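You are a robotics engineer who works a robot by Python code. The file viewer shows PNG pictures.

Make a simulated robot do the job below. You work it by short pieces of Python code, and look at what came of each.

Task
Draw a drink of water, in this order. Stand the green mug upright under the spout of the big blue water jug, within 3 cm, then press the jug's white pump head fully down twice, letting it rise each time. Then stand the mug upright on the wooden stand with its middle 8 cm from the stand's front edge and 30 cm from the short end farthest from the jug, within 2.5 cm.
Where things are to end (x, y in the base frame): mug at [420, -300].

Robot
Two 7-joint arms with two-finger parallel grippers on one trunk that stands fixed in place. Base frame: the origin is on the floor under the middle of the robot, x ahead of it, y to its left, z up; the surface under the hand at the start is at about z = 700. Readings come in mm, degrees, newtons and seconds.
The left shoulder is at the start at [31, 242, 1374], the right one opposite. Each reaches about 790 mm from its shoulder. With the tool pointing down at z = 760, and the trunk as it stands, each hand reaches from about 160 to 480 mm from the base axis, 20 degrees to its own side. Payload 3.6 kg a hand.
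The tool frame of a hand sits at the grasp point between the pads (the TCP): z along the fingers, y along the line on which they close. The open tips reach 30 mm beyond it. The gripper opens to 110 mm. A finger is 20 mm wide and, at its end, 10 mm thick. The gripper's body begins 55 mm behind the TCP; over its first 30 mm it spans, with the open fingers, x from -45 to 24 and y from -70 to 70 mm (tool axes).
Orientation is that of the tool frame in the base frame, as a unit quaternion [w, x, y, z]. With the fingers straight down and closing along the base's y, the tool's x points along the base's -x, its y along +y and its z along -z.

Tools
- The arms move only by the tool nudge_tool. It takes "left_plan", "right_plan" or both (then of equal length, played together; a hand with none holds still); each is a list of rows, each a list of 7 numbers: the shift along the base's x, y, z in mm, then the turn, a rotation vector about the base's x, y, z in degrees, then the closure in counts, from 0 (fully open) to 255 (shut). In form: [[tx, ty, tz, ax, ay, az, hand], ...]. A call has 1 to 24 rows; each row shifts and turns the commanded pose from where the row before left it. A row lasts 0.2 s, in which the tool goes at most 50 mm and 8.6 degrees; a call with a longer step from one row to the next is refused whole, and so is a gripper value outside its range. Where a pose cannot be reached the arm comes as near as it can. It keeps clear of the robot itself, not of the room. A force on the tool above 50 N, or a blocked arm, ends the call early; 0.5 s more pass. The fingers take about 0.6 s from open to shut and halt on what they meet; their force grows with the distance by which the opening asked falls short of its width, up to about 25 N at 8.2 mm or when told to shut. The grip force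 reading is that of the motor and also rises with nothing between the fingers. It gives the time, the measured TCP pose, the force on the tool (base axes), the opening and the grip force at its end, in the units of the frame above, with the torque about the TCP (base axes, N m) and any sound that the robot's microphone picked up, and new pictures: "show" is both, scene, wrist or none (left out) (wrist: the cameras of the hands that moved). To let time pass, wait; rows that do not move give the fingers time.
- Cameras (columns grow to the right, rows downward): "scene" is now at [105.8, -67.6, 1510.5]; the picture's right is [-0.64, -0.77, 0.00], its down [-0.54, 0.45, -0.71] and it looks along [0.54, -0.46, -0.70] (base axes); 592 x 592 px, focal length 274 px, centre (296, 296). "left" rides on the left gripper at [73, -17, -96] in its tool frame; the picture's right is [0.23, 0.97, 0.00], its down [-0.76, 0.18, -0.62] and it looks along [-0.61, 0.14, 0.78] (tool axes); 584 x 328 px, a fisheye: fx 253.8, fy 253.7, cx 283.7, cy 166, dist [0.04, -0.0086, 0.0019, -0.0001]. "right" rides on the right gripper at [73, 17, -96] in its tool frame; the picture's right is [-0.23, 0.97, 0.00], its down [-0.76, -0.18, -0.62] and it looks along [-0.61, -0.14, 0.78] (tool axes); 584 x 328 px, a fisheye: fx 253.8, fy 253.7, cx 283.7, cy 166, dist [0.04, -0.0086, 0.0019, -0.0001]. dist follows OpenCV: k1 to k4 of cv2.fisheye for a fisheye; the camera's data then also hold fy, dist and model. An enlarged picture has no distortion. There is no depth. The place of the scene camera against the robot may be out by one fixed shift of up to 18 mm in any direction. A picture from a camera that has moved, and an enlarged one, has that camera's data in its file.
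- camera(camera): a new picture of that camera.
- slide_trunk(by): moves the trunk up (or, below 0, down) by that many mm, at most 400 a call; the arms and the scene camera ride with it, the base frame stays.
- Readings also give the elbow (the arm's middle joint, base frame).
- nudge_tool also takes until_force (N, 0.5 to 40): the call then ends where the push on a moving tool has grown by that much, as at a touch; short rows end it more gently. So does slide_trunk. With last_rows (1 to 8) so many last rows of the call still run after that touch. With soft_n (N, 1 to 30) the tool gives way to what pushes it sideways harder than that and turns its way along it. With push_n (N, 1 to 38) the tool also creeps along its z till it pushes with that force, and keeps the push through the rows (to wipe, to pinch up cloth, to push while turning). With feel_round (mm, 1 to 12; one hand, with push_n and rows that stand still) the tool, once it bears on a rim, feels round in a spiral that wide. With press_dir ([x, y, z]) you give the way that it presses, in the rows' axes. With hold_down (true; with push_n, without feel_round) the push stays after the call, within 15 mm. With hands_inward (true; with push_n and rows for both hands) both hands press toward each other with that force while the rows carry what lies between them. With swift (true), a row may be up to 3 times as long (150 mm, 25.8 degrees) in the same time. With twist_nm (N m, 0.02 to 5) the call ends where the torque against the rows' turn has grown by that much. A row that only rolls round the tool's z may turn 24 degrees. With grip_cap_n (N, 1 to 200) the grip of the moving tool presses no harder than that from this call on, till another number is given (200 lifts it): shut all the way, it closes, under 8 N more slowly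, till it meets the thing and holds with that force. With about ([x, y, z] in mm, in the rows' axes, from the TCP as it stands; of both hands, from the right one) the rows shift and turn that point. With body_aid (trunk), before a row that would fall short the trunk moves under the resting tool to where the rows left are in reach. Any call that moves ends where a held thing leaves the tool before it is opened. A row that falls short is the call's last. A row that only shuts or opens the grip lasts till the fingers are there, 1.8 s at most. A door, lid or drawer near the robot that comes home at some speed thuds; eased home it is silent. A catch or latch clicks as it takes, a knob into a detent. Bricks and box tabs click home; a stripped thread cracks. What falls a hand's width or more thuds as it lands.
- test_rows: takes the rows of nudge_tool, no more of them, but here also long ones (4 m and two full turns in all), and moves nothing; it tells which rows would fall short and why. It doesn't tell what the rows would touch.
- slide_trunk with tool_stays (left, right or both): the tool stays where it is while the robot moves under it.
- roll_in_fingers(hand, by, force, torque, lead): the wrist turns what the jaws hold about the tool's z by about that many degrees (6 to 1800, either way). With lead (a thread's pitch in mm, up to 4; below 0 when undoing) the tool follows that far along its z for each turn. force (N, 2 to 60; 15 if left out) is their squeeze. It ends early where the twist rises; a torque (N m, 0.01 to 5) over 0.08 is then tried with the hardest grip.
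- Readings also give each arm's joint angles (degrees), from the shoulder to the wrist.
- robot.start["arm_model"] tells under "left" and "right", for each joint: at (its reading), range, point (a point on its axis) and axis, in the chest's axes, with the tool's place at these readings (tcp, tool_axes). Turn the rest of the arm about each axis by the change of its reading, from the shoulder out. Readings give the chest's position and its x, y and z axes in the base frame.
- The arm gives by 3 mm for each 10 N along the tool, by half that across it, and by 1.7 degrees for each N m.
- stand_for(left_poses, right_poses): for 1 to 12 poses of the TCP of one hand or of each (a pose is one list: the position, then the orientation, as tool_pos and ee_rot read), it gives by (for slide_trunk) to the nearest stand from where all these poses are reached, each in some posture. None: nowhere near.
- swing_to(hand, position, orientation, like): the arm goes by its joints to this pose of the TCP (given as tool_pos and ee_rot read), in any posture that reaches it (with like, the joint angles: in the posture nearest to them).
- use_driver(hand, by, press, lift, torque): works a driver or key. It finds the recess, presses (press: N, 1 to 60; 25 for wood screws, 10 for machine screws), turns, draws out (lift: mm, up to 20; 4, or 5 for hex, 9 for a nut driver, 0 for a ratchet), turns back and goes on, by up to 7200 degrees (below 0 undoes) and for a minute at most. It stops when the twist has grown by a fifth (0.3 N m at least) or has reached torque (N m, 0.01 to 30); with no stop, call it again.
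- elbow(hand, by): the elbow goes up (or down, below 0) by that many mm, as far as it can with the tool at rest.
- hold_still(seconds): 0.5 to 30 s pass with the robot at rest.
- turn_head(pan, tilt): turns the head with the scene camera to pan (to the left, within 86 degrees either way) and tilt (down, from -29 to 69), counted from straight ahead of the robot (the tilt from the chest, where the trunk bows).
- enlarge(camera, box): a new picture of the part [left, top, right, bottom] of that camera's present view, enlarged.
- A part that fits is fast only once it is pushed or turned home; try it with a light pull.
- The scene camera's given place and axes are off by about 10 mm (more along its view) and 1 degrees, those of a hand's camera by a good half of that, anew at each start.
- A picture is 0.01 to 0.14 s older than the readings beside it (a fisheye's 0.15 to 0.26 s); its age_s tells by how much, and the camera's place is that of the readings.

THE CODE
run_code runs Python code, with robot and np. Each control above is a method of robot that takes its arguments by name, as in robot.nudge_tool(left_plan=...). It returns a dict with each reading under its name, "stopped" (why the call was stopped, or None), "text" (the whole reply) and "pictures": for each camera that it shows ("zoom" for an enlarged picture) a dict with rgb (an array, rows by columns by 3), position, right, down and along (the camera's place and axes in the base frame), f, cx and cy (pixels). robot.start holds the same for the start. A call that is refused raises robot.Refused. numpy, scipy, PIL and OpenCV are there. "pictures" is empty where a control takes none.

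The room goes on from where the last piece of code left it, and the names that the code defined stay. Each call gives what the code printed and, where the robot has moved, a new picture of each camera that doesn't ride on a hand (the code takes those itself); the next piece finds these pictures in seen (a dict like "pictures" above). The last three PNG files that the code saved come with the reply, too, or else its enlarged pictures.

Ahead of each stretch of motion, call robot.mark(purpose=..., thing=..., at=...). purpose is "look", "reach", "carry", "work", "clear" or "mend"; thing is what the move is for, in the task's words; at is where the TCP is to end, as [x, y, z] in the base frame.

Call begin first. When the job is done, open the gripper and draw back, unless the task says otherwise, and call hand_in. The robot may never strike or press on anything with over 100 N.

Request:
begin()

```text
The code runs in /workdir/runs/start0.
clock: 0.0
left_tool_pos: [410.8, -21.4, 1506.7]
left_ee_rot: [0.0, 0.0, 1.0, -0.001]
left_contact_force: [-0.8, 0.1, -0.1]
left_torque: [0.02, 0.0, 0.0]
left_grip_width: 110.2
left_grasp_force: 0.1
left_joint angles: [140.1, -3.4, -106.4, 53.3, -89.2, 132.8, -172.5]
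left_elbow: [242.7, 197.4, 1598.9]
right_tool_pos: [397.0, -425.3, 1580.5]
right_ee_rot: [0.0, 0.0, 1.0, -0.001]
right_contact_force: [0.3, 0.3, 0.1]
right_torque: [-0.01, -0.02, -0.01]
right_grip_width: 109.9
right_grasp_force: 0.0
right_joint angles: [143.4, -4.7, 100.0, 49.7, -29.2, 163.9, 53.8]
right_elbow: [228.5, -244.6, 1616.6]
trunk travel left (down, up): [-488.0, 275.0]
chest position: [12.4, -0.3, 1374.2]
chest axes: [[0.9995, -0.0002, -0.032], [0.0002, 1.0, 0.0001], [0.032, -0.0001, 0.9995]]
head pan, tilt: [-40.0, 44.8]
at 0 s; pictures: scene
```

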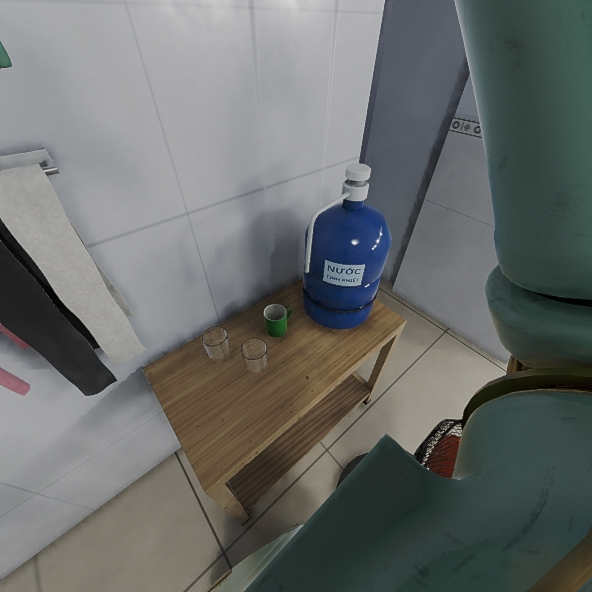

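```python
from PIL import Image
import json
s=robot.start
print(s.keys())
print(s['arm_model'])
p=s['pictures']['scene']
print({k:v for k,v in p.items() if k!='rgb'})
z1=robot.enlarge(camera='scene',box=[190,270,330,410])
z2=robot.enlarge(camera='scene',box=[250,150,420,345])
z3=robot.enlarge(camera='scene',box=[130,250,420,540])
for z in (z1,z2,z3):
    print({k:v for k,v in z['pictures']['zoom'].items() if k!='rgb'}, z['pictures']['zoom']['rgb'].shape)
```

```text
dict_keys(['stopped', 'text', 'clock', 'left_tool_pos', 'left_ee_rot', 'left_contact_force', 'left_torque', 'left_grip_width', 'left_grasp_force', 'left_joint angles', 'left_elbow', 'right_tool_pos', 'right_ee_rot', 'right_contact_force', 'right_torque', 'right_grip_width', 'right_grasp_force', 'right_joint angles', 'right_elbow', 'trunk travel left (down, up)', 'chest position', 'chest axes', 'head pan, tilt', 'pictures', 'arm_model'])
{'left': {'at': [140.1, -3.38, -106.39, 53.33, -89.24, 132.75, -172.46], 'range': [[-66.0, 170.0], [-23.0, 147.0], [-147.0, 147.0], [2.0, 144.0], [-164.0, 164.0], [-164.0, 164.0], [-172.0, 172.0]], 'point': [[19.4, 173.9, 0.2], [19.4, 241.9, 0.2], [79.3, 236.4, 71.9], [224.4, 195.6, 232.7], [284.7, 136.9, 280.1], [387.9, -20.4, 334.5], [389.7, -20.5, 279.6]], 'axis': [[0.0, -1.0, 0.0001], [-0.7675, 0.0001, 0.6411], [-0.64, 0.0588, -0.7662], [0.7469, 0.2816, -0.6023], [-0.5269, 0.8033, -0.2777], [0.0962, 0.8594, 0.5022], [-0.033, 0.0017, 0.9995]], 'slides': [False, False, False, False, False, False, False], 'tcp': [394.2, -20.7, 144.6], 'tool_axes': [[-0.9995, -0.001, -0.033], [-0.001, 1.0, -0.0017], [0.033, -0.0017, -0.9995]]}, 'right': {'at': [143.42, -4.71, 99.99, 49.67, -29.24, 163.86, 53.79], 'range': [[-66.0, 170.0], [-23.0, 147.0], [-147.0, 147.0], [2.0, 144.0], [-164.0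, 164.0], [-164.0, 164.0], [-172.0, 172.0]], 'point': [[19.4, -173.5, 0.3], [19.4, -241.5, 0.3], [75.0, -233.8, 75.2], [210.1, -244.5, 248.9], [268.3, -288.2, 312.5], [371.6, -424.3, 408.3], [373.4, -424.4, 353.3]], 'axis': [[0.0, -1.0, 0.0001], [0.8033, -0.0001, -0.5956], [0.5936, 0.0822, 0.8005], [0.7826, 0.1727, -0.5981], [0.5271, -0.6951, 0.489], [0.7148, -0.5124, -0.4759], [0.0331, -0.0016, -0.9995]], 'slides': [False, False, False, False, False, False, False], 'tcp': [377.8, -424.6, 218.4], 'tool_axes': [[-0.9995, -0.0001, -0.0331], [0.0, 1.0, -0.0016], [0.0331, -0.0016, -0.9995]]}}
{'position': array([ 105.8,  -67.6, 1510.5]), 'right': array([-6.424e-01, -7.664e-01,  2.000e-04]), 'down': array([-0.5401,  0.4526, -0.7095]), 'along': array([ 0.5437, -0.4559, -0.7047]), 'f': 273.9, 'cx': 296.0, 'cy': 296.0, 'age_s': 0.12}
{'position': array([ 105.8,  -67.6, 1510.5]), 'right': array([-6.424e-01, -7.664e-01,  2.000e-04]), 'down': array([-0.5401,  0.4526, -0.7095]), 'along': array([ 0.5437, -0.4559, -0.7047]), 'f': 1158.3, 'cx': 448.2, 'cy': 109.9, 'age_s': 0.12} (592, 592, 3)
{'position': array([ 105.8,  -67.6, 1510.5]), 'right': array([-6.424e-01, -7.664e-01,  2.000e-04]), 'down': array([-0.5401,  0.4526, -0.7095]), 'along': array([ 0.5437, -0.4559, -0.7047]), 'f': 831.6, 'cx': 177.6, 'cy': 443.2, 'age_s': 0.12} (592, 592, 3)
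{'position': array([ 105.8,  -67.6, 1510.5]), 'right': array([-6.424e-01, -7.664e-01,  2.000e-04]), 'down': array([-0.5401,  0.4526, -0.7095]), 'along': array([ 0.5437, -0.4559, -0.7047]), 'f': 559.2, 'cx': 338.9, 'cy': 93.9, 'age_s': 0.12} (592, 592, 3)
at 0 s; pictures: 002_zoom.png, 003_zoom.png, 004_zoom.png
```

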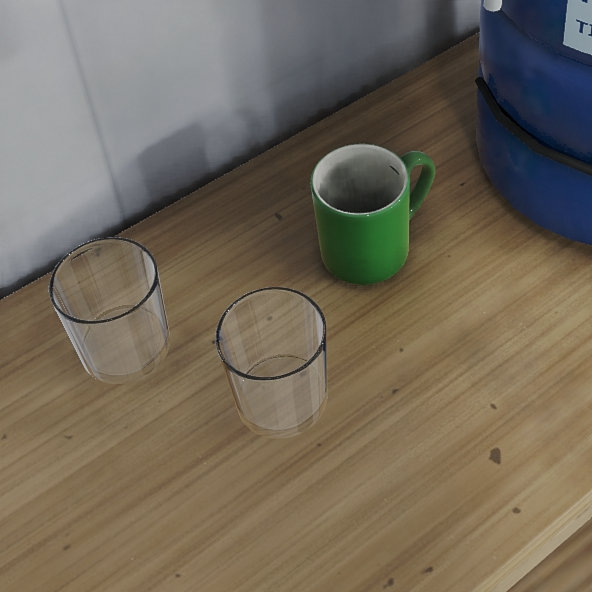

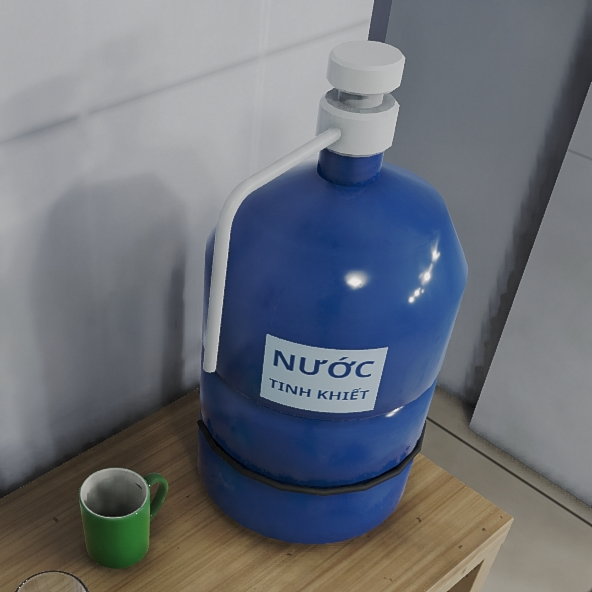

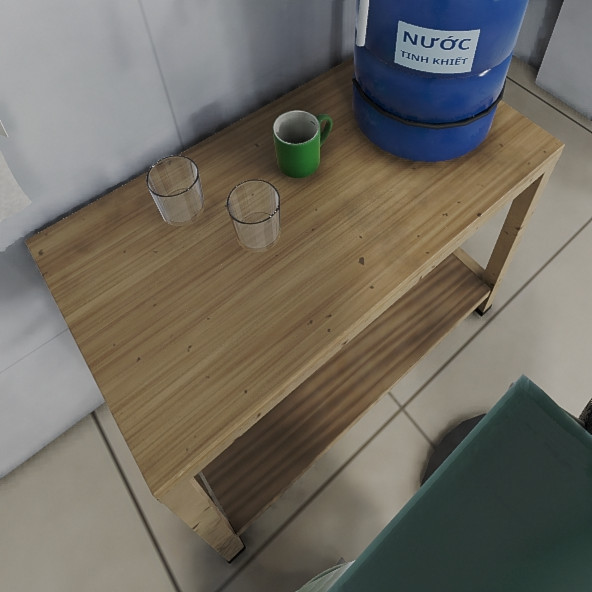

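```python
import cv2
def ray(p,u,v):
    if 'dist' in p and p.get('dist') is not None:
        K=np.array([[p['f'],0,p['cx']],[0,p.get('fy',p['f']),p['cy']],[0,0,1]])
        xy=cv2.fisheye.undistortPoints(np.array([[[u,v]]],float),K,np.array(p['dist'],float))[0,0]
    else:
        xy=[(u-p['cx'])/p['f'],(v-p['cy'])/p['f']]
    d=np.array(p['along'])+xy[0]*np.array(p['right'])+xy[1]*np.array(p['down'])
    return np.array(p['position'],float),d/np.linalg.norm(d)
def onz(p,u,v,z):
    o,d=ray(p,u,v); return o+d*(z-o[2])/d[2]
def proj(p,X):
    X=np.atleast_2d(np.array(X,float))-np.array(p['position'])
    c=np.stack([X@p['right'],X@p['down'],X@p['along']],1)
    if 'dist' in p and p.get('dist') is not None:
        K=np.array([[p['f'],0,p['cx']],[0,p.get('fy',p['f']),p['cy']],[0,0,1]])
        return cv2.fisheye.projectPoints(c[None],np.zeros(3),np.zeros(3),K,np.array(p['dist'],float))[0][0]
    return np.stack([p['cx']+p['f']*c[:,0]/c[:,2],p['cy']+p['f']*c[:,1]/c[:,2]],1)
def tri(rs):
    A=np.zeros((3,3));b=np.zeros(3)
    for o,d in rs:
        M=np.eye(3)-np.outer(d,d);A+=M;b+=M@o
    X=np.linalg.solve(A,b)
    return X,[np.linalg.norm(np.cross(X-o,d)) for o,d in rs]
np.set_printoptions(precision=1,suppress=True)
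Z1,Z2,Z3=[z['pictures']['zoom'] for z in (z1,z2,z3)]
S0=p
for n,uv in dict(fl=(154,494),bl=(26,238),fr=(564,145)).items(): print(n,onz(Z3,*uv,700))
print('leg floor',onz(Z3,231,562,0),onz(Z3,482,316,0))
for z in (780,790,800):
  print('mug rim',onz(Z1,360,178,z),'g1',onz(Z1,104,280,z),'g2',onz(Z1,271,333,z))
print('mug base front',onz(Z1,366,284,700))
L0=robot.camera(camera='left')['pictures']['left']
R0=robot.camera(camera='right')['pictures']['right']
print({k:v for k,v in R0.items() if k!='rgb'})
Image.fromarray(L0['rgb']).resize((1168,656),Image.LANCZOS).save('L0.png')
Image.fromarray(R0['rgb']).resize((1168,656),Image.LANCZOS).save('R0.png')
```

```text
fl [352.9  13.5 700. ]
bl [803.4  14.2 700. ]
fr [ 354.1 -829.2  700. ]
leg floor [356.5  14.8   0. ] [ 358.1 -790.8    0. ]
mug rim [ 654.7 -430.6  780. ] g1 [ 697.5 -213.6  780. ] g2 [ 572.9 -285.9  780. ]
mug rim [ 647.2 -425.6  790. ] g1 [ 689.4 -211.6  790. ] g2 [ 566.5 -282.9  790. ]
mug rim [ 639.7 -420.7  800. ] g1 [ 681.3 -209.6  800. ] g2 [ 560.1 -280.   800. ]
mug base front [ 613.4 -400.7  700. ]
{'position': array([ 325.2, -408.6, 1676.4]), 'right': array([ 0.2,  1. , -0. ]), 'down': array([ 0.8, -0.2,  0.6]), 'along': array([ 0.6, -0.1, -0.8]), 'f': 253.8, 'cx': 283.7, 'cy': 166.0, 'fy': 253.7, 'dist': array([ 0., -0.,  0., -0.]), 'model': 'fisheye', 'age_s': 0.242}
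at 0 s; pictures: L0.png, R0.png
```

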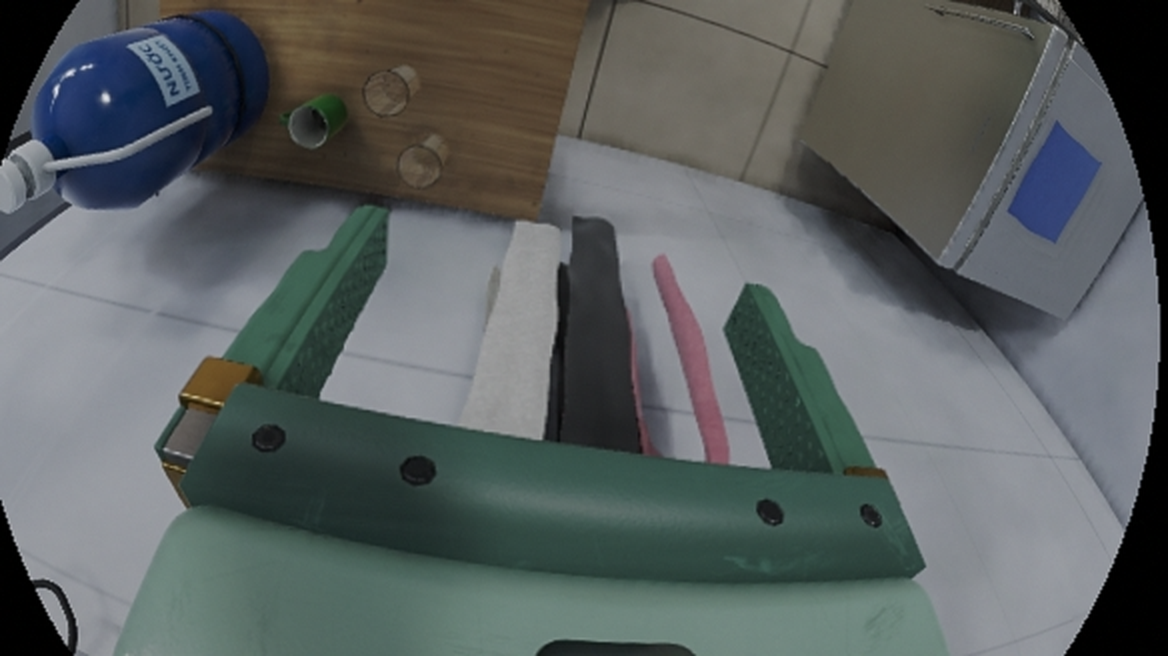

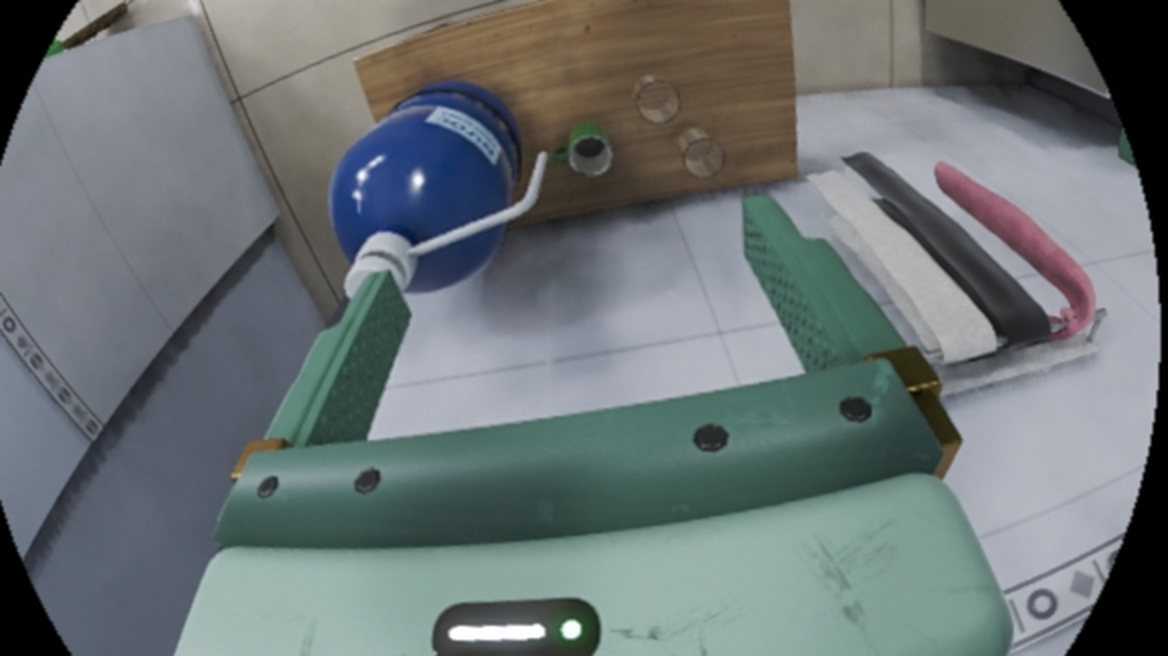

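```python
def zoom(cam,box,name=None):
    z=robot.enlarge(camera=cam,box=box)['pictures']['zoom']
    print(cam,box,z['rgb'].shape,{k:v for k,v in z.items() if k in('f','cx','cy','fy','dist','model')})
    if name: Image.fromarray(z['rgb']).save(name)
    return z
LZ1=zoom('left',[90,0,290,120],'LZ1.png')
RZ1=zoom('right',[230,0,410,120],'RZ1.png')
LZ2=zoom('left',[0,0,140,120],'LZ2.png')
```

```text
left [90, 0, 290, 120] (584, 584, 3) {'f': 509.4, 'cx': 569.3, 'cy': 582.6}
right [230, 0, 410, 120] (584, 584, 3) {'f': 667.4, 'cx': 164.7, 'cy': 628.8}
left [0, 0, 140, 120] (584, 584, 3) {'f': 300.8, 'cx': 644.8, 'cy': 644.8}
at 0 s; pictures: LZ1.png, RZ1.png, LZ2.png
```

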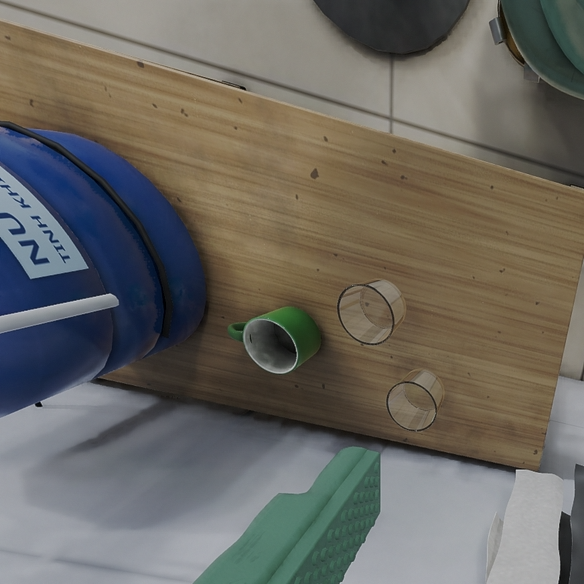

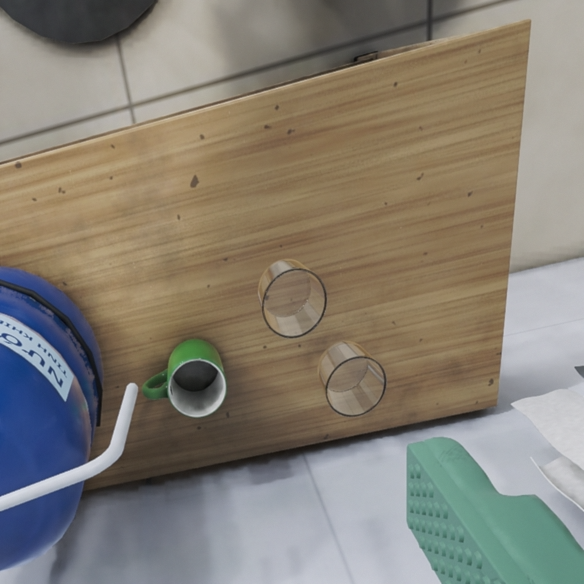

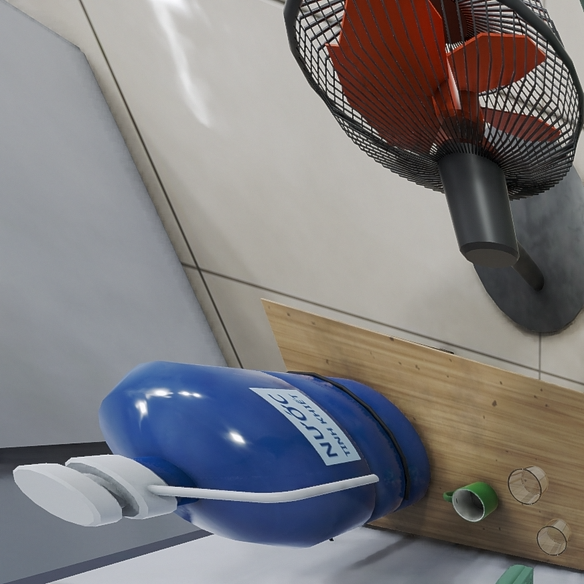

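```python
pts={
'knot':[(Z1,495,455),(LZ1,315,174),(RZ1,194.5,181)],
'mugrim':[(Z1,360,178),(LZ1,270.5,345),(RZ1,196.5,388.5)],
'g1':[(Z1,104,280),(LZ1,412,406),(RZ1,355.5,386.5)],
'g2':[(Z1,271,333),(LZ1,366,314),(RZ1,294.5,302.5)],
'bl':[(Z3,26,238),(LZ1,539,470),(RZ1,497,404)],
'fl':[(Z3,154,494),(RZ1,531,19)],
'fr':[(Z3,564,145),(LZ2,262,298)],
'spout':[(Z2,209.5,370),(LZ1,117,300),(RZ1,132.5,385)],
'head':[(Z2,367,52),(LZ2,55,494)],
}
for n,l in pts.items():
    print(n,*tri([ray(*a) for a in l]))
    if len(l)==3: print('   hands',*tri([ray(*a) for a in l[1:]]))
RZ2=zoom('right',[130,30,290,170],'RZ2.png')
RZ3=zoom('right',[40,0,340,130],'RZ3.png')
SZ4=zoom('scene',[390,390,500,500],'SZ4.png')
```

```text
knot [ 419.4 -387.6  687. ] [np.float64(7.895915684977474), np.float64(2.0340299209404082), np.float64(7.158636973518103)]
   hands [ 417.4 -392.4  671. ] [np.float64(1.6592419795214979), np.float64(1.6592419795215043)]
mugrim [ 635.5 -429.6  789.8] [np.float64(11.311339338436808), np.float64(4.566803978837684), np.float64(9.64200049157325)]
   hands [ 638.9 -438.1  765.5] [np.float64(1.017439858848093), np.float64(1.0174398588480658)]
g1 [ 684.7 -221.1  779.5] [np.float64(13.356075256519741), np.float64(4.434251853395449), np.float64(10.789644492076533)]
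   hands [ 689.3 -225.7  754.5] [np.float64(0.9204955038907329), np.float64(0.9204955038905199)]
g2 [ 561.9 -291.3  781. ] [np.float64(11.058991127460787), np.float64(3.517164977806631), np.float64(9.098523478582381)]
   hands [ 562.6 -296.4  761. ] [np.float64(1.0228816275385526), np.float64(1.0228816275386738)]
bl [794.1   4.4 691. ] [np.float64(16.232581539356698), np.float64(6.371205778911849), np.float64(13.510037486074452)]
   hands [807.7   7.9 648.5] [np.float64(0.38909387094017206), np.float64(0.3890938709402201)]
fl [359.   12.5 660.6] [np.float64(7.38771653318429), np.float64(7.387716533184285)]
fr [ 350.2 -814.4  712.6] [np.float64(2.186936142627105), np.float64(2.1869361426270357)]
spout [ 548.3 -486.7  996. ] [np.float64(8.911005988941673), np.float64(5.315860337267808), np.float64(9.793076290311019)]
   hands [ 551.2 -495.7  973.9] [np.float64(3.3737020711088688), np.float64(3.3737020711088492)]
head [ 556.2 -645.7 1250.7] [np.float64(5.422817287792408), np.float64(5.422817287792287)]
right [130, 30, 290, 170] (584, 584, 3) {'f': 744.4, 'cx': 563.7, 'cy': 534.7}
right [40, 0, 340, 130] (584, 584, 3) {'f': 298.8, 'cx': 506.4, 'cy': 486.1}
scene [390, 390, 500, 500] (592, 592, 3) {'f': 1474.2, 'cx': -505.9, 'cy': -505.9}
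at 0 s; pictures: RZ2.png, RZ3.png, SZ4.png
```

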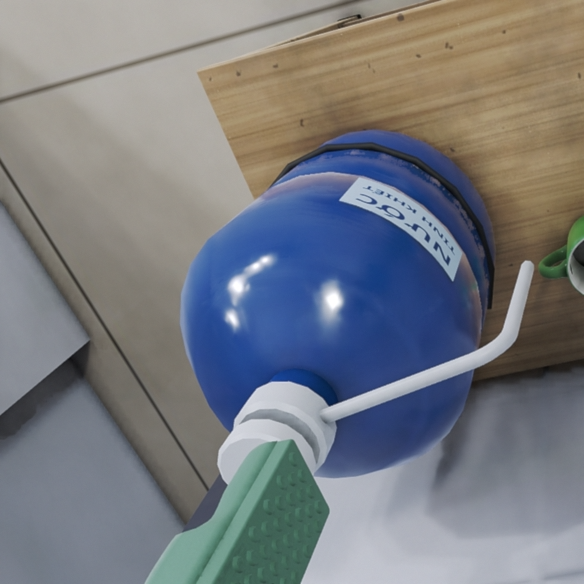

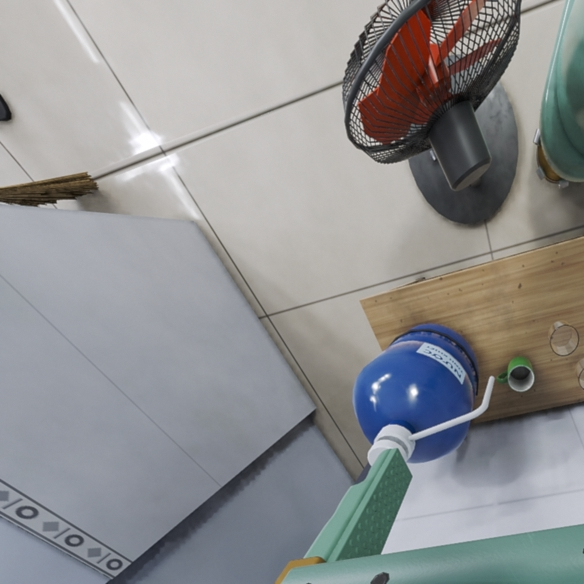

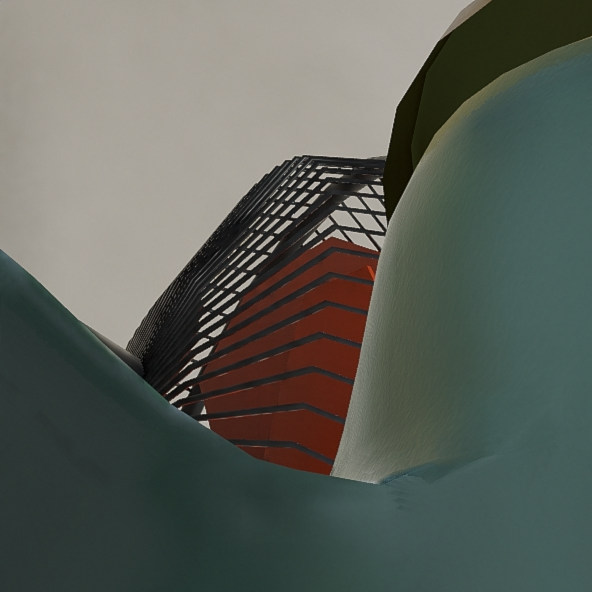

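```python
from scipy.optimize import least_squares
from scipy.spatial.transform import Rotation as Rot
def q2R(q): return Rot.from_quat([q[1],q[2],q[3],q[0]]).as_matrix()
def R2q(R):
    q=Rot.from_matrix(R).as_quat(); return [float(q[3]),float(q[0]),float(q[1]),float(q[2])]
for z in (Z1,Z2,Z3,S0,SZ4): z['cam']='scene'
for z in (LZ1,LZ2,L0): z['cam']='left'
for z in (RZ1,RZ2,RZ3,R0): z['cam']='right'
CAL={c:np.zeros(6) for c in('scene','left','right')}
def corr(p,cal=None):
    e=(cal or CAL)[p['cam']]
    A=np.stack([p['right'],p['down'],p['along']],1)
    A2=A@Rot.from_rotvec(np.radians(e[3:])).as_matrix()
    q=dict(p); q['position']=np.array(p['position'])+A@e[:3]
    q['right'],q['down'],q['along']=A2.T
    return q
pts={
'knot':[(Z1,495,455),(LZ1,315,174),(RZ1,194.5,181)],
'k2':[(Z1,516,510),(LZ1,325,139),(RZ1,202,137)],
'k3':[(Z1,493,406),(LZ1,297,197),(RZ1,178.5,217)],
'k4':[(Z1,429,569),(LZ1,385,162),(RZ1,267,127)],
'k5':[(Z1,390,582),(LZ1,404,177),(RZ1,290,131)],
'k6':[(Z3,479,215),(LZ1,141,65),(RZ1,18,165),(RZ2,401,17.5)],
'mugrim':[(Z1,360,178),(LZ1,270.5,345),(RZ1,196.5,388.5)],
'g1':[(Z1,104,280),(LZ1,412,406),(RZ1,355.5,386.5)],
'g2':[(Z1,271,333),(LZ1,366,314),(RZ1,294.5,302.5)],
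'bl':[(Z3,26,238),(LZ1,539,470),(RZ1,497,404)],
'fl':[(Z3,154,494),(RZ1,531,19)],
'fr':[(Z3,564,145),(LZ2,262,298),(RZ2,197.5,71.5)],
'spout':[(Z2,209.5,369),(LZ1,115,300),(RZ1,132,387),(RZ2,527.5,265)],
'head':[(Z2,367,52),(LZ2,55,494)],
'root':[(Z2,335,134),(LZ2,153,489),(RZ2,326,414)],
}
onTable=['knot','k2','k3','k4','k5','k6','bl','fl','fr']
def BA(pts,known=True,verbose=True):
    names=list(pts); cams=list(CAL)
    X0=np.array([tri([ray(*a) for a in pts[n]])[0] for n in names])
    def f(x):
        cal={c:x[6*i:6*i+6] for i,c in enumerate(cams)}
        X=x[19:].reshape(-1,3); zt=x[18]
        r=[]
        for n,P in zip(names,X):
            for p,u,v in pts[n]:
                o,d=ray(corr(p,cal),u,v)
                r+=list(np.cross(P-o,d)/np.linalg.norm(P-o)/0.0015)
            if n in onTable: r.append((P[2]-zt)/0.5)
            if known and n in('fl','fr'): r.append((P[0]-340)/3)
            if known and n in('fl','bl'): r.append((P[1]-0)/3)
        r.append((zt-700)/4)
        r+=list(cal['scene']/[8,8,12,.7,.7,.7])
        for c in('left','right'): r+=list(cal[c]/[4,4,5,.4,.4,.4])
        return np.array(r)
    res=least_squares(f,np.r_[np.zeros(18),700,X0.ravel()])
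    x=res.x
    cal={c:x[6*i:6*i+6] for i,c in enumerate(cams)}
    P=dict(zip(names,x[19:].reshape(-1,3)))
    if verbose:
        print('cost',res.cost,'zt',x[18])
        for c in cams: print(c,np.round(cal[c],2).tolist())
        for n in names: print(n,P[n])
    return cal,P
BA(pts,False)
cal,P=BA(pts,True); CAL.update(cal)
print('fan motor back',tri([ray(corr(LZ2),490,257),ray(corr(RZ3),471,178)]))
print('fan hub',tri([ray(corr(LZ2),468,155),ray(corr(RZ3),448,110)]))
```

```text
cost 10.320126742878925 zt 699.5651775235178
scene [3.85, 4.33, 17.2, -0.17, 0.56, -0.12]
left [-1.11, -0.92, -0.85, 0.12, -0.36, 0.17]
right [2.59, 1.97, -2.94, 0.17, 0.34, -0.19]
knot [ 412.  -386.9  699.6]
k2 [ 370.7 -370.   699.6]
k3 [ 444.2 -413.7  699.6]
k4 [ 377.7 -293.3  699.5]
k5 [ 388.  -267.2  699.5]
k6 [ 348.7 -591.3  699.6]
mugrim [ 626.1 -429.6  796.1]
g1 [ 673.4 -224.   788.4]
g2 [ 552.5 -292.6  790.6]
bl [781.7  -2.8 699.6]
fl [347.2  -1.6 699.5]
fr [ 344.6 -830.8  699.5]
spout [ 542.8 -487.8  997. ]
head [ 560.7 -669.7 1235. ]
root [ 563.8 -648.  1169.9]
cost 11.152486907735792 zt 699.5462483354069
scene [5.17, 5.5, 14.52, -0.33, 0.56, -0.23]
left [-0.02, -1.89, -2.33, 0.31, -0.24, 0.19]
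right [2.62, 0.89, -4.05, 0.38, 0.41, -0.23]
knot [ 407.  -385.1  699.6]
k2 [ 365.8 -368.4  699.5]
k3 [ 439.2 -411.8  699.5]
k4 [ 372.7 -291.7  699.5]
k5 [ 382.9 -265.6  699.5]
k6 [ 344.  -589.6  699.5]
mugrim [ 621.5 -427.7  795.3]
g1 [ 668.6 -222.   787.7]
g2 [ 547.8 -290.8  790.1]
bl [775.8  -0.7 699.6]
fl [341.7   0.1 699.5]
fr [ 340.2 -829.   699.5]
spout [ 539.  -486.3  996.3]
head [ 558.  -668.5 1234.1]
root [ 560.9 -646.7 1169. ]
fan motor back (array([ 143.1, -466.7,  459.7]), [np.float64(0.509688654613256), np.float64(0.5096886546132078)])
fan hub (array([  19.5, -486.7,  493.1]), [np.float64(0.101034500277357), np.float64(0.10103450027731678)])
at 0 s; pictures: none, as the robot has not moved
```

```python
def zoom(cam,box,name=None):
    z=robot.enlarge(camera=cam,box=box)['pictures']['zoom']; z['cam']=cam
    if name: Image.fromarray(z['rgb']).save(name)
    return z
def cylfit(obs,x0):
    def f(x):
        r=[]
        for p,u,v in obs:
            o,d=ray(corr(p),u,v); n=np.array([-d[1],d[0]]); n/=np.linalg.norm(n)
            r.append(abs((x[:2]-o[:2])@n)-x[2])
        return r
    s=least_squares(f,x0); return s.x,np.array(s.fun)
print('jug',cylfit([(Z2,198,455),(Z2,409,478),(Z2,202,390),(Z2,440,375),(Z2,467,285),(LZ1,60,393),(LZ1,165,348),(LZ2,170,362),(LZ2,300,547),(LZ2,260,371),(RZ2,482,330),(RZ2,225,226)],[560,-675,135]))
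print('head',cylfit([(Z2,328,65),(Z2,404,70),(Z2,319,115),(Z2,397,125),(LZ2,40,464),(LZ2,108,524),(LZ2,95,456),(LZ2,158,516),(RZ2,224,441),(RZ2,243,403),(RZ2,329,451)],[560,-675,35]))
print('mug',cylfit([(Z1,314,215),(Z1,409,225),(LZ1,270,311),(LZ1,307,360),(RZ1,167.5,370),(RZ1,224,370)],[621,-428,40]))
print('handle tip',tri([ray(corr(Z1),434,171),ray(corr(LZ1),229,329),ray(corr(RZ1),143.5,389)]))
def circ(c,r,z,n=60):
    a=np.linspace(0,2*np.pi,n); return np.stack([c[0]+r*np.cos(a),c[1]+r*np.sin(a),np.full(n,z)],1)
def overlay(p,curves,name,k=2):
    im=cv2.resize(np.ascontiguousarray(p['rgb']),None,fx=k,fy=k,interpolation=cv2.INTER_CUBIC)
    for c in curves:
        uv=(proj(corr(p),c)+0.5)*k-0.5
        if len(uv)==1: cv2.drawMarker(im,tuple(int(round(t)) for t in uv[0]),(255,0,0),cv2.MARKER_CROSS,12,1)
        else: cv2.polylines(im,[np.round(uv*16).astype(np.int32)],False,(255,40,40),1,cv2.LINE_AA,4)
    Image.fromarray(im).save(name)
SZ5=zoom('scene',[310,150,400,240],'SZ5.png')
RZ4=zoom('right',[260,50,320,100],'RZ4.png')
overlay(Z2,[circ((560,-678),135,700),circ((560,-678),135,1030),circ((560,-678),34,1230),circ((621.5,-427.7),40,795),circ((621.5,-427.7),40,700),circ((539,-486),40,700),[[539,-486,700],[539,-486,996]]],'o.png')
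```

```text
jug (array([ 566.1, -683.3,  132.5]), array([ 1.5,  1.9, -0.3,  1.3,  0.8,  1.7,  0.1, -0.9, -4. , -1.5,  1.2,
       -1.8]))
head (array([ 568. , -683.8,   34.3]), array([-1.6, -1.7,  0.5,  1.7, -1.7, -1.5,  1.1,  1.5, -1.7,  2.4,  1.2]))
mug (array([ 621.8, -426.6,   39.1]), array([ 0.8, -0.5,  0.5, -0.4,  0. , -0.5]))
handle tip (array([ 620.8, -502.1,  755.6]), [np.float64(3.1929281210756244), np.float64(4.548275142755), np.float64(1.9300636617863733)])
at 0 s; pictures: SZ5.png, RZ4.png, o.png
```

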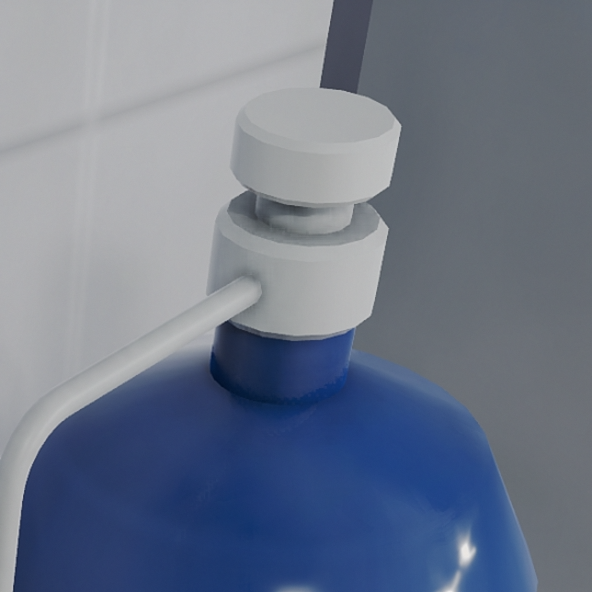

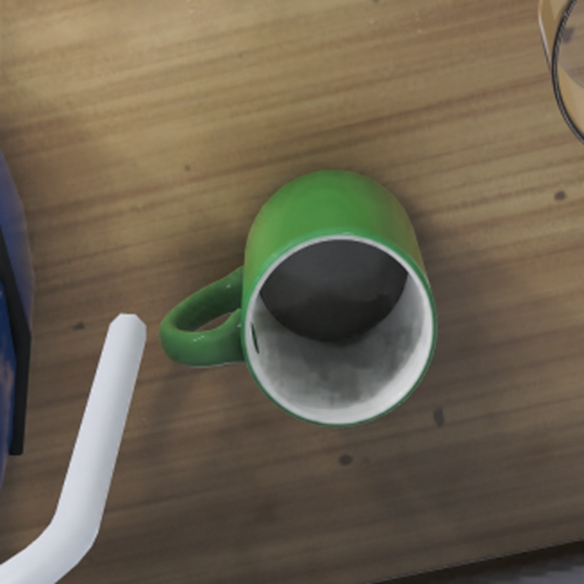

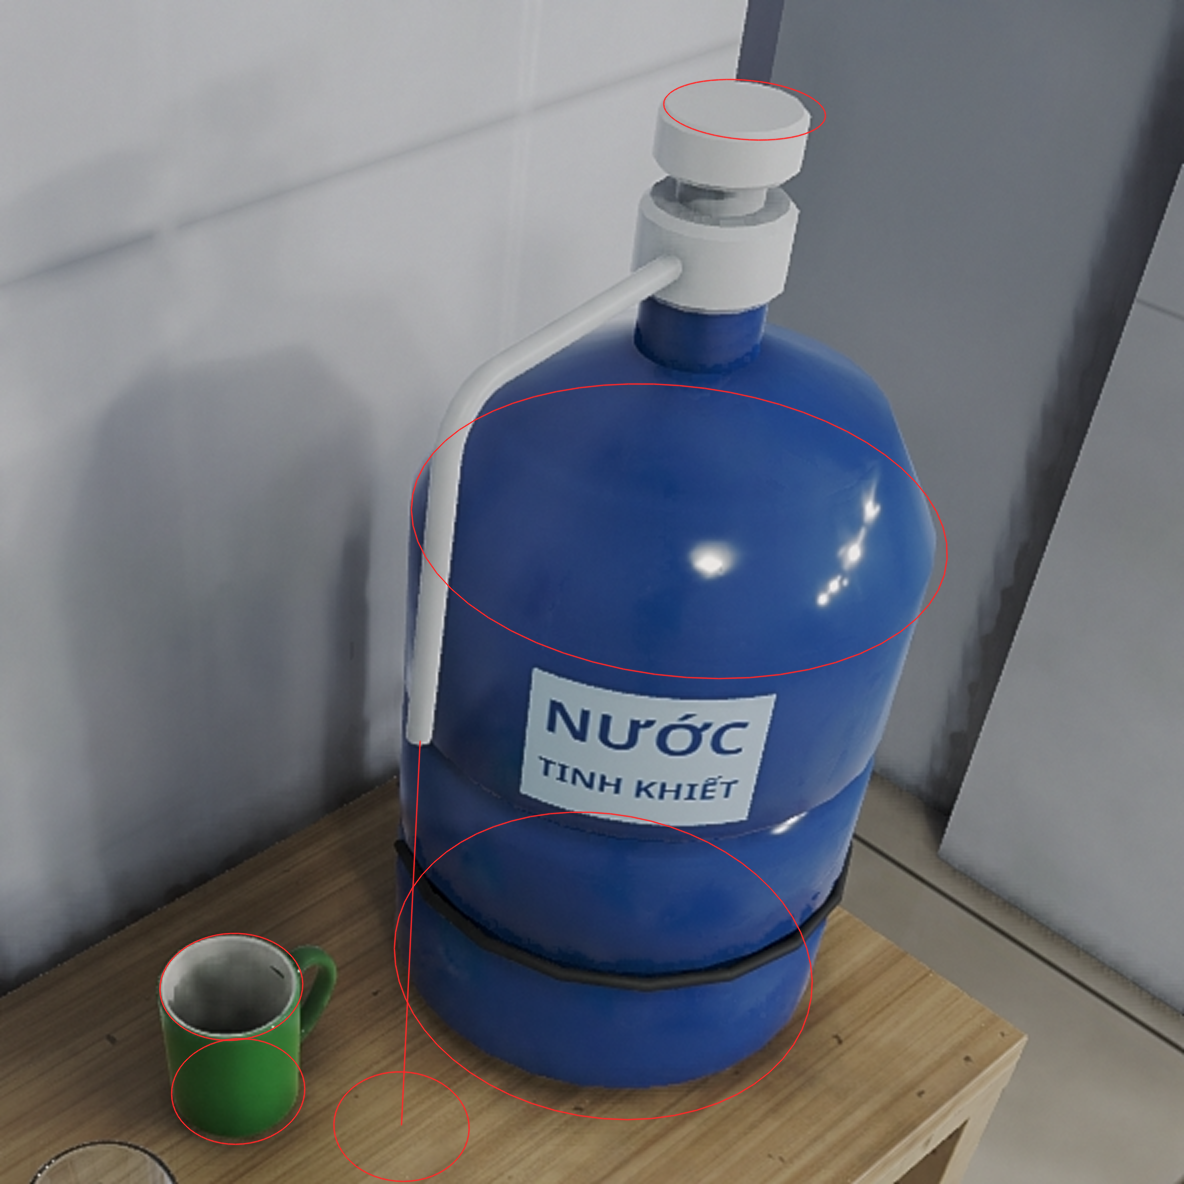

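```python
def ori(yaw,tilt,top=True):
    y,t=np.radians([yaw,tilt])
    z=np.array([np.cos(y)*np.cos(t),np.sin(y)*np.cos(t),-np.sin(t)])
    x=np.array([np.cos(y)*np.sin(t),np.sin(y)*np.sin(t),np.cos(t)])*(1 if top else -1)
    return np.stack([x,np.cross(z,x),z],1)
def pose(p,R): return [float(v) for v in p]+R2q(R)
o,d=ray(corr(SZ5),318,116); t=((np.array([567,-684])-o[:2])@d[:2])/(d[:2]@d[:2]); print('head top',o+t*d)
for top in (True,False):
  for tilt in (35,45,55):
    ps=[pose([622,-427,768],ori(-50,tilt,top)),pose([539,-484,768],ori(-88,tilt,top)),pose([420,-300,768],ori(-45,tilt,top))]
    pp=[pose([550,-668,1260],ori(-42,tilt,top)),pose([550,-668,1220],ori(-42,tilt,top))]
    print(top,tilt,robot.stand_for(right_poses=ps)['text'],'|',robot.stand_for(right_poses=pp)['text'],'|',robot.stand_for(right_poses=ps+pp)['text'])
```

```text
head top [ 568.6 -682.8 1226.8]
True 35 by: -300.0 | by: -100.0 | by: -300.0
True 45 by: -300.0 | by: -100.0 | by: -200.0
True 55 by: -300.0 | by: 0.0 | by: None
False 35 by: -300.0 | by: -100.0 | by: -300.0
False 45 by: -300.0 | by: -100.0 | by: -200.0
False 55 by: -300.0 | by: 0.0 | by: None
at 0 s; pictures: scene
```

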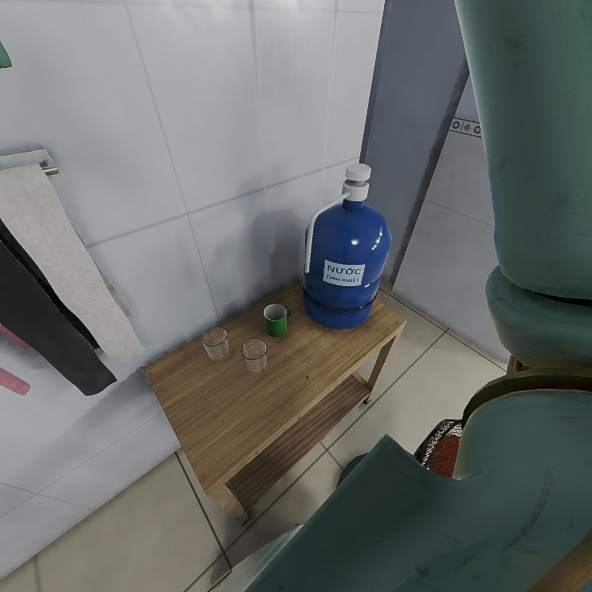

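```python
AM=robot.start['arm_model']['right']
AT=np.array(AM['at']);RG=np.array(AM['range']);PT=np.array(AM['point']);AX=np.array(AM['axis']);AX/=np.linalg.norm(AX,axis=1)[:,None]
def fk(q,cp,ca):
    R=np.eye(3);t=np.zeros(3);P=[]
    for i in range(7):
        P.append(R@PT[i]+t)
        Ri=Rot.from_rotvec(AX[i]*np.radians(q[i]-AT[i])).as_matrix()
        t=R@(PT[i]-Ri@PT[i])+t;R=R@Ri
    C=np.array(ca).T
    return C@(R@np.array(AM['tcp'])+t)+cp, C@R@np.array(AM['tool_axes']).T, np.array(P)@C.T+cp
print(fk(AT,np.array(s['chest position']),s['chest axes']))
def ik(p,R,q0,cp,ca,w=0.02):
    def f(q):
        pp,RR,_=fk(q,cp,ca)
        return np.r_[pp-p,200*Rot.from_matrix(RR@R.T).as_rotvec(),w*(q-q0)]
    r=least_squares(f,np.clip(q0,RG[:,0]+.1,RG[:,1]-.1),bounds=(RG[:,0],RG[:,1]),max_nfev=60)
    return r.x,np.linalg.norm(r.fun[:6])
cp=np.array([12.4,0,1074.]);ca=s['chest axes']
rng=np.random.default_rng(0)
for top in (True,False):
    print('top',top)
    sols=[]
    for k in range(14):
        q0=AT if k==0 else rng.uniform(RG[:,0],RG[:,1])*0.8
        q,e=ik(np.array([622,-427,768.]),ori(-48,45,top),q0,cp,ca)
        if e<1: print(q,'elbow',fk(q,cp,ca)[2][3],'maxd',np.abs(q-AT).max().round())
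```

```text
(array([ 396.9, -425. , 1580.4]), array([[-1.,  0.,  0.],
       [ 0.,  1., -0.],
       [-0., -0., -1.]]), array([[  31.8, -173.8, 1373.9],
       [  31.8, -241.8, 1373.9],
       [  89.7, -234.1, 1446.9],
       [ 230.3, -244.9, 1616.2],
       [ 290.5, -288.6, 1677.9],
       [ 396.8, -424.7, 1770.4],
       [ 396.8, -424.8, 1715.3]]))
top True
[ 98.2  -9.7 143.9  65.8 -14.2   8.2  71.3] elbow [ 342.9 -205.8 1084.8] maxd 156.0
[ 50.8  33.2 -44.6  65.7 163.5  89.1  45. ] elbow [ 250.8 -395.   910.5] maxd 193.0
[  95.3  -13.1  136.    65.8 -146.3   -9.2 -141.2] elbow [ 340.9 -190.4 1071.3] maxd 195.0
[  68.9  -22.    82.3   65.8  -65.4  -41.2 -162.4] elbow [ 309.5 -151.3  960.2] maxd 216.0
[  76.8   40.5  -97.4   65.7 -164.    76.9   72.7] elbow [ 278.1 -422.1 1003.7] maxd 197.0
[  49.7  -12.3   41.9   65.8  -34.3  -65.3 -141.6] elbow [ 275.6 -194.3  882.6] maxd 229.0
[  47.1   -9.    34.6   65.8  -28.2  -69.4 -136.8] elbow [ 269.4 -209.1  872.1] maxd 233.0
[ 43.6  23.7 -22.4  65.8  21.3 -89.8 -95. ] elbow [ 245.3 -356.5  875.3] maxd 254.0
[ 47.1  29.4 -34.7  65.8  29.9 -89.9 -87.6] elbow [ 247.6 -380.3  893.9] maxd 254.0
[ 43.4  23.2 -21.5  65.8  20.7 -89.7 -95.6] elbow [ 245.3 -354.6  874.2] maxd 254.0
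[ 59.3  38.2 -63.5  65.8  45.7 -86.  -74.5] elbow [ 259.  -413.8  943.9] maxd 250.0
[  76.8   40.5  -97.4   65.7 -164.    76.9   72.7] elbow [ 278.1 -422.1 1003.8] maxd 197.0
top False
[ 42.3  20.1 -15.8  65.7  16.2 -89.1  80.6] elbow [ 245.1 -341.5  867.2] maxd 253.0
[ 43.2  -1.4  20.3  65.8 -15.6 -77.1  53.4] elbow [ 258.5 -243.8  857.5] maxd 241.0
[  87.3   37.9 -117.9   65.7   66.6  -69.3  121. ] elbow [ 291.8 -412.8 1039.3] maxd 233.0
[  42.5   20.6  -16.6   65.7  144.4   89.1 -151.3] elbow [ 245.1 -343.4  868.1] maxd 205.0
[ 52.5 -14.9  48.7  65.7 -39.8 -61.3  34.2] elbow [ 281.5 -182.5  893.9] maxd 225.0
[ 45.2  26.6 -28.4  65.7  25.7 -90.   88.8] elbow [ 246.2 -368.9  884.1] maxd 254.0
[ 98.6  -9.2 144.9  65.7 164.   -8.4  80.4] elbow [ 343.  -208.2 1086.5] maxd 193.0
at 0 s; pictures: none, as the robot has not moved
```

```python
from scipy.spatial.transform import Slerp
def sim(wps,q,cp,ca,n=12,show=4):
    for (p0,R0_),(p1,R1) in zip(wps[:-1],wps[1:]):
        sl=Slerp([0,1],Rot.from_matrix([R0_,R1]))
        for i in range(1,n+1):
            t=i/n; q,e=ik(np.array(p0)*(1-t)+np.array(p1)*t,sl(t).as_matrix(),q,cp,ca,w=0.05)
            if i%show==0: print(q,'err %.1f'%e,'elb',fk(q,cp,ca)[2][3])
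        print()
    return q
cp=np.array([12.4,0,1124.])
Rs=q2R(s['right_ee_rot'])
for top in (True,False):
    print('TOP',top)
    Rg=ori(-48,45,top); G=np.array([622,-427,768.]); Rp=ori(-88,45,top); U=np.array([539,-484,768.])
    wps=[([397,-425,1330],Rs),(G-Rg[:,2]*150,Rg),(G,Rg),(U,Rp),(U-Rp[:,2]*110,Rp),([430,-400,1050],ori(-50,35,top)),([567,-683,1270],ori(-40,35,top))]
    sim(wps,AT.copy(),cp,ca)
```

```text
TOP True
[102.  -23.   59.7  82.1  21.  139.4  17. ] err 0.2 elb [ 321.5 -142.9 1190.8]
[ 60.5 -22.5  29.9  97.7  62.2 128.8  -4.1] err 0.0 elb [ 296.  -135.7  992.7]
[ 33.4 -15.3  16.8  96.1 106.3  96.3  -6.1] err 0.0 elb [ 214.5 -167.2  880.2]

[ 34.8 -10.6  18.8  86.1 113.   87.9   1.3] err 0.0 elb [ 222.9 -193.4  880.1]
[ 37.5  -6.1  20.5  73.8 118.3  78.3   9. ] err 0.0 elb [ 235.5 -218.7  886.7]
[ 42.1  -1.2  22.   57.7 121.7  67.1  18.2] err 0.0 elb [ 254.2 -245.7  903.1]

[ 41.7  -1.5  22.6  58.6 111.   75.   28.2] err 0.0 elb [ 252.7 -244.3  901.5]
[ 42.4  -0.9  23.4  57.5 102.   83.6  36.5] err 0.0 elb [ 255.1 -248.1  904. ]
[43.8  0.6 24.6 54.8 94.5 92.5 43.4] err 0.0 elb [ 260.2 -256.9  909.7]

[43.3 -3.2 23.9 61.9 90.1 98.6 37.6] err 0.0 elb [ 258.4 -235.7  907.4]
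[ 43.5  -7.   23.2  67.4  85.1 103.9  32.5] err 0.0 elb [ 258.7 -215.   909.3]
[ 44.4 -10.7  22.6  71.6  79.6 108.6  28. ] err 0.0 elb [ 260.4 -194.4  914.7]

[ 38.5 -16.5  21.6  97.3  81.9 105.8   4.4] err 0.0 elb [ 234.  -163.   897.6]
[ 38.  -20.5  21.3 116.5  86.5 106.  -19.9] err 0.0 elb [ 228.5 -142.3  900.9]
[ 44.  -23.   23.1 131.   88.7 113.2 -48.5] err 0.0 elb [ 247.6 -130.2  925.7]

[ 63.7  -7.3  33.7 112.9  95.1 117.8 -58.8] err 0.0 elb [ 318.  -218.   998.5]
[ 80.4   8.9  36.3  85.  105.1 111.5 -55.5] err 0.0 elb [ 335.8 -307.1 1086.3]
[109.2  27.8  34.3  29.1 113.5  84.4 -35.4] err 0.1 elb [ 280.4 -401.7 1227. ]

TOP False
[100.1 -19.9  55.3  91.2  25.1 155.2  58. ] err 0.0 elb [ 327.7 -157.8 1183.7]
[ 54.   -8.5  20.6 106.7  65.4 164.   93.4] err 0.1 elb [ 293.5 -205.5  955.3]
[ 35.4 -20.4  22.7  96.2 104.7  90.9 172. ] err 0.3 elb [ 218.1 -143.4  891.6]

[ 42.  -23.   37.8  87.  108.4  75.  172. ] err 6.1 elb [ 239.1 -136.1  913.8]
[ 51.4 -23.   56.2  75.5 109.1  57.8 172. ] err 9.9 elb [ 268.1 -142.   943.6]
[ 77.6 -18.2 110.3  61.7  90.   19.5 172. ] err 9.8 elb [ 324.8 -170.2 1038.8]

[ 87.7 -15.  130.7  70.2  90.1   3.9 172. ] err 28.6 elb [ 336.7 -182.3 1082.8]
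[ 91.1  -5.3 147.   57.5 162.  -31.5 113.3] err 0.0 elb [ 343.5 -228.6 1095.3]
[ 91.   -4.3 147.   58.8 164.  -38.3 123.9] err 9.7 elb [ 343.7 -234.1 1095. ]

[ 95.9  -9.  147.   65.8 164.  -37.7 125. ] err 11.4 elb [ 343.3 -208.5 1121.3]
[100.3 -13.8 147.   72.  164.  -37.1 126.2] err 15.6 elb [ 338.8 -182.4 1144.4]
[104.2 -18.7 147.   77.4 164.  -36.5 127.5] err 22.3 elb [ 330.6 -156.4 1164.1]

[118.1 -23.  147.   95.4 164.  -22.7 108.5] err 11.2 elb [ 305.6 -134.3 1231.8]
[133.6 -23.  147.  113.8 138.   -1.3 105.7] err 31.7 elb [ 266.9 -134.3 1300.8]
[149.6 -23.  147.  130.3 158.1  18.5  56.3] err 29.6 elb [ 209.  -134.3 1358.7]

[153.6 -10.1 143.4 112.9 158.6   3.7  48.4] err 0.0 elb [ 199.2 -203.8 1385.8]
[156.6  11.4 147.   85.2 164.  -16.2  32.6] err 1.2 elb [ 182.9 -318.6 1387.1]
[148.3  20.6 147.   58.5 164.  -23.8  29.8] err 45.9 elb [ 210.4 -366.1 1348.9]
at 0 s; pictures: none, as the robot has not moved
```

```python
robot.mark(purpose='reach',thing='green mug',at=[397,-425,1330])
r=robot.slide_trunk(by=-250)
print(r['text'])
```

```text
clock: 3.5
left_tool_pos: [411.6, -21.6, 1257.7]
left_ee_rot: [-0.002, -0.001, 1.0, -0.001]
left_contact_force: [0.2, 1.0, 0.0]
left_torque: [-0.02, 0.01, -0.01]
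left_grip_width: 110.2
left_grasp_force: 0.0
left_joint angles: [152.0, 3.4, -96.8, 70.2, -87.9, 129.8, -157.1]
left_elbow: [298.0, 232.7, 1361.6]
right_tool_pos: [396.6, -423.8, 1331.5]
right_ee_rot: [-0.003, -0.001, 1.0, -0.002]
right_contact_force: [0.8, -0.4, -0.2]
right_torque: [-0.01, -0.02, -0.02]
right_grip_width: 109.9
right_grasp_force: 0.0
right_joint angles: [154.1, -11.9, 88.7, 66.5, -30.4, 163.5, 38.6]
right_elbow: [284.9, -204.9, 1369.0]
trunk travel left (down, up): [-238.0, 525.0]
chest position: [74.5, 1.4, 1126.6]
chest axes: [[0.9782, 0.0, -0.2077], [0.0, 1.0, 0.0001], [0.2077, -0.0001, 0.9782]]
head pan, tilt: [-40.0, 44.8]
at 4 s; pictures: scene
```

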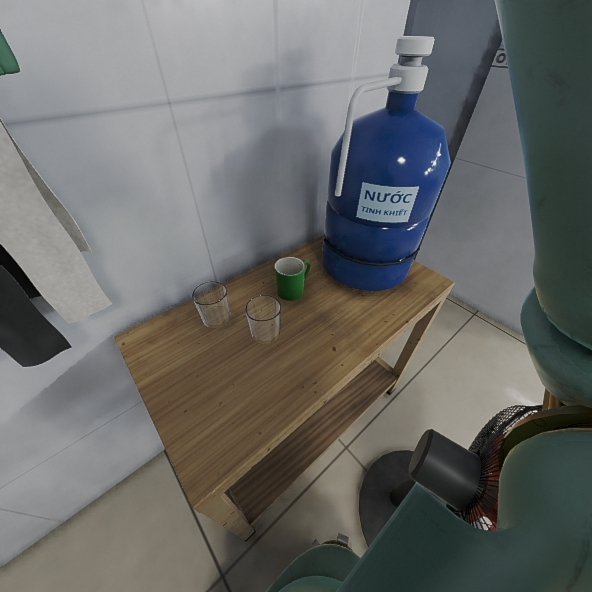

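```python
S1=seen['scene'];S1['cam']='scene';print(S1['position'])
A1=zoom('scene',[180,235,350,405],'A1.png')
A2=zoom('scene',[290,25,470,205],'A2.png')
A3=zoom('right',[170,0,430,130],'A3.png')
```

```text
[ 187.   -67.5 1257.5]
at 4 s; pictures: A1.png, A2.png, A3.png
```

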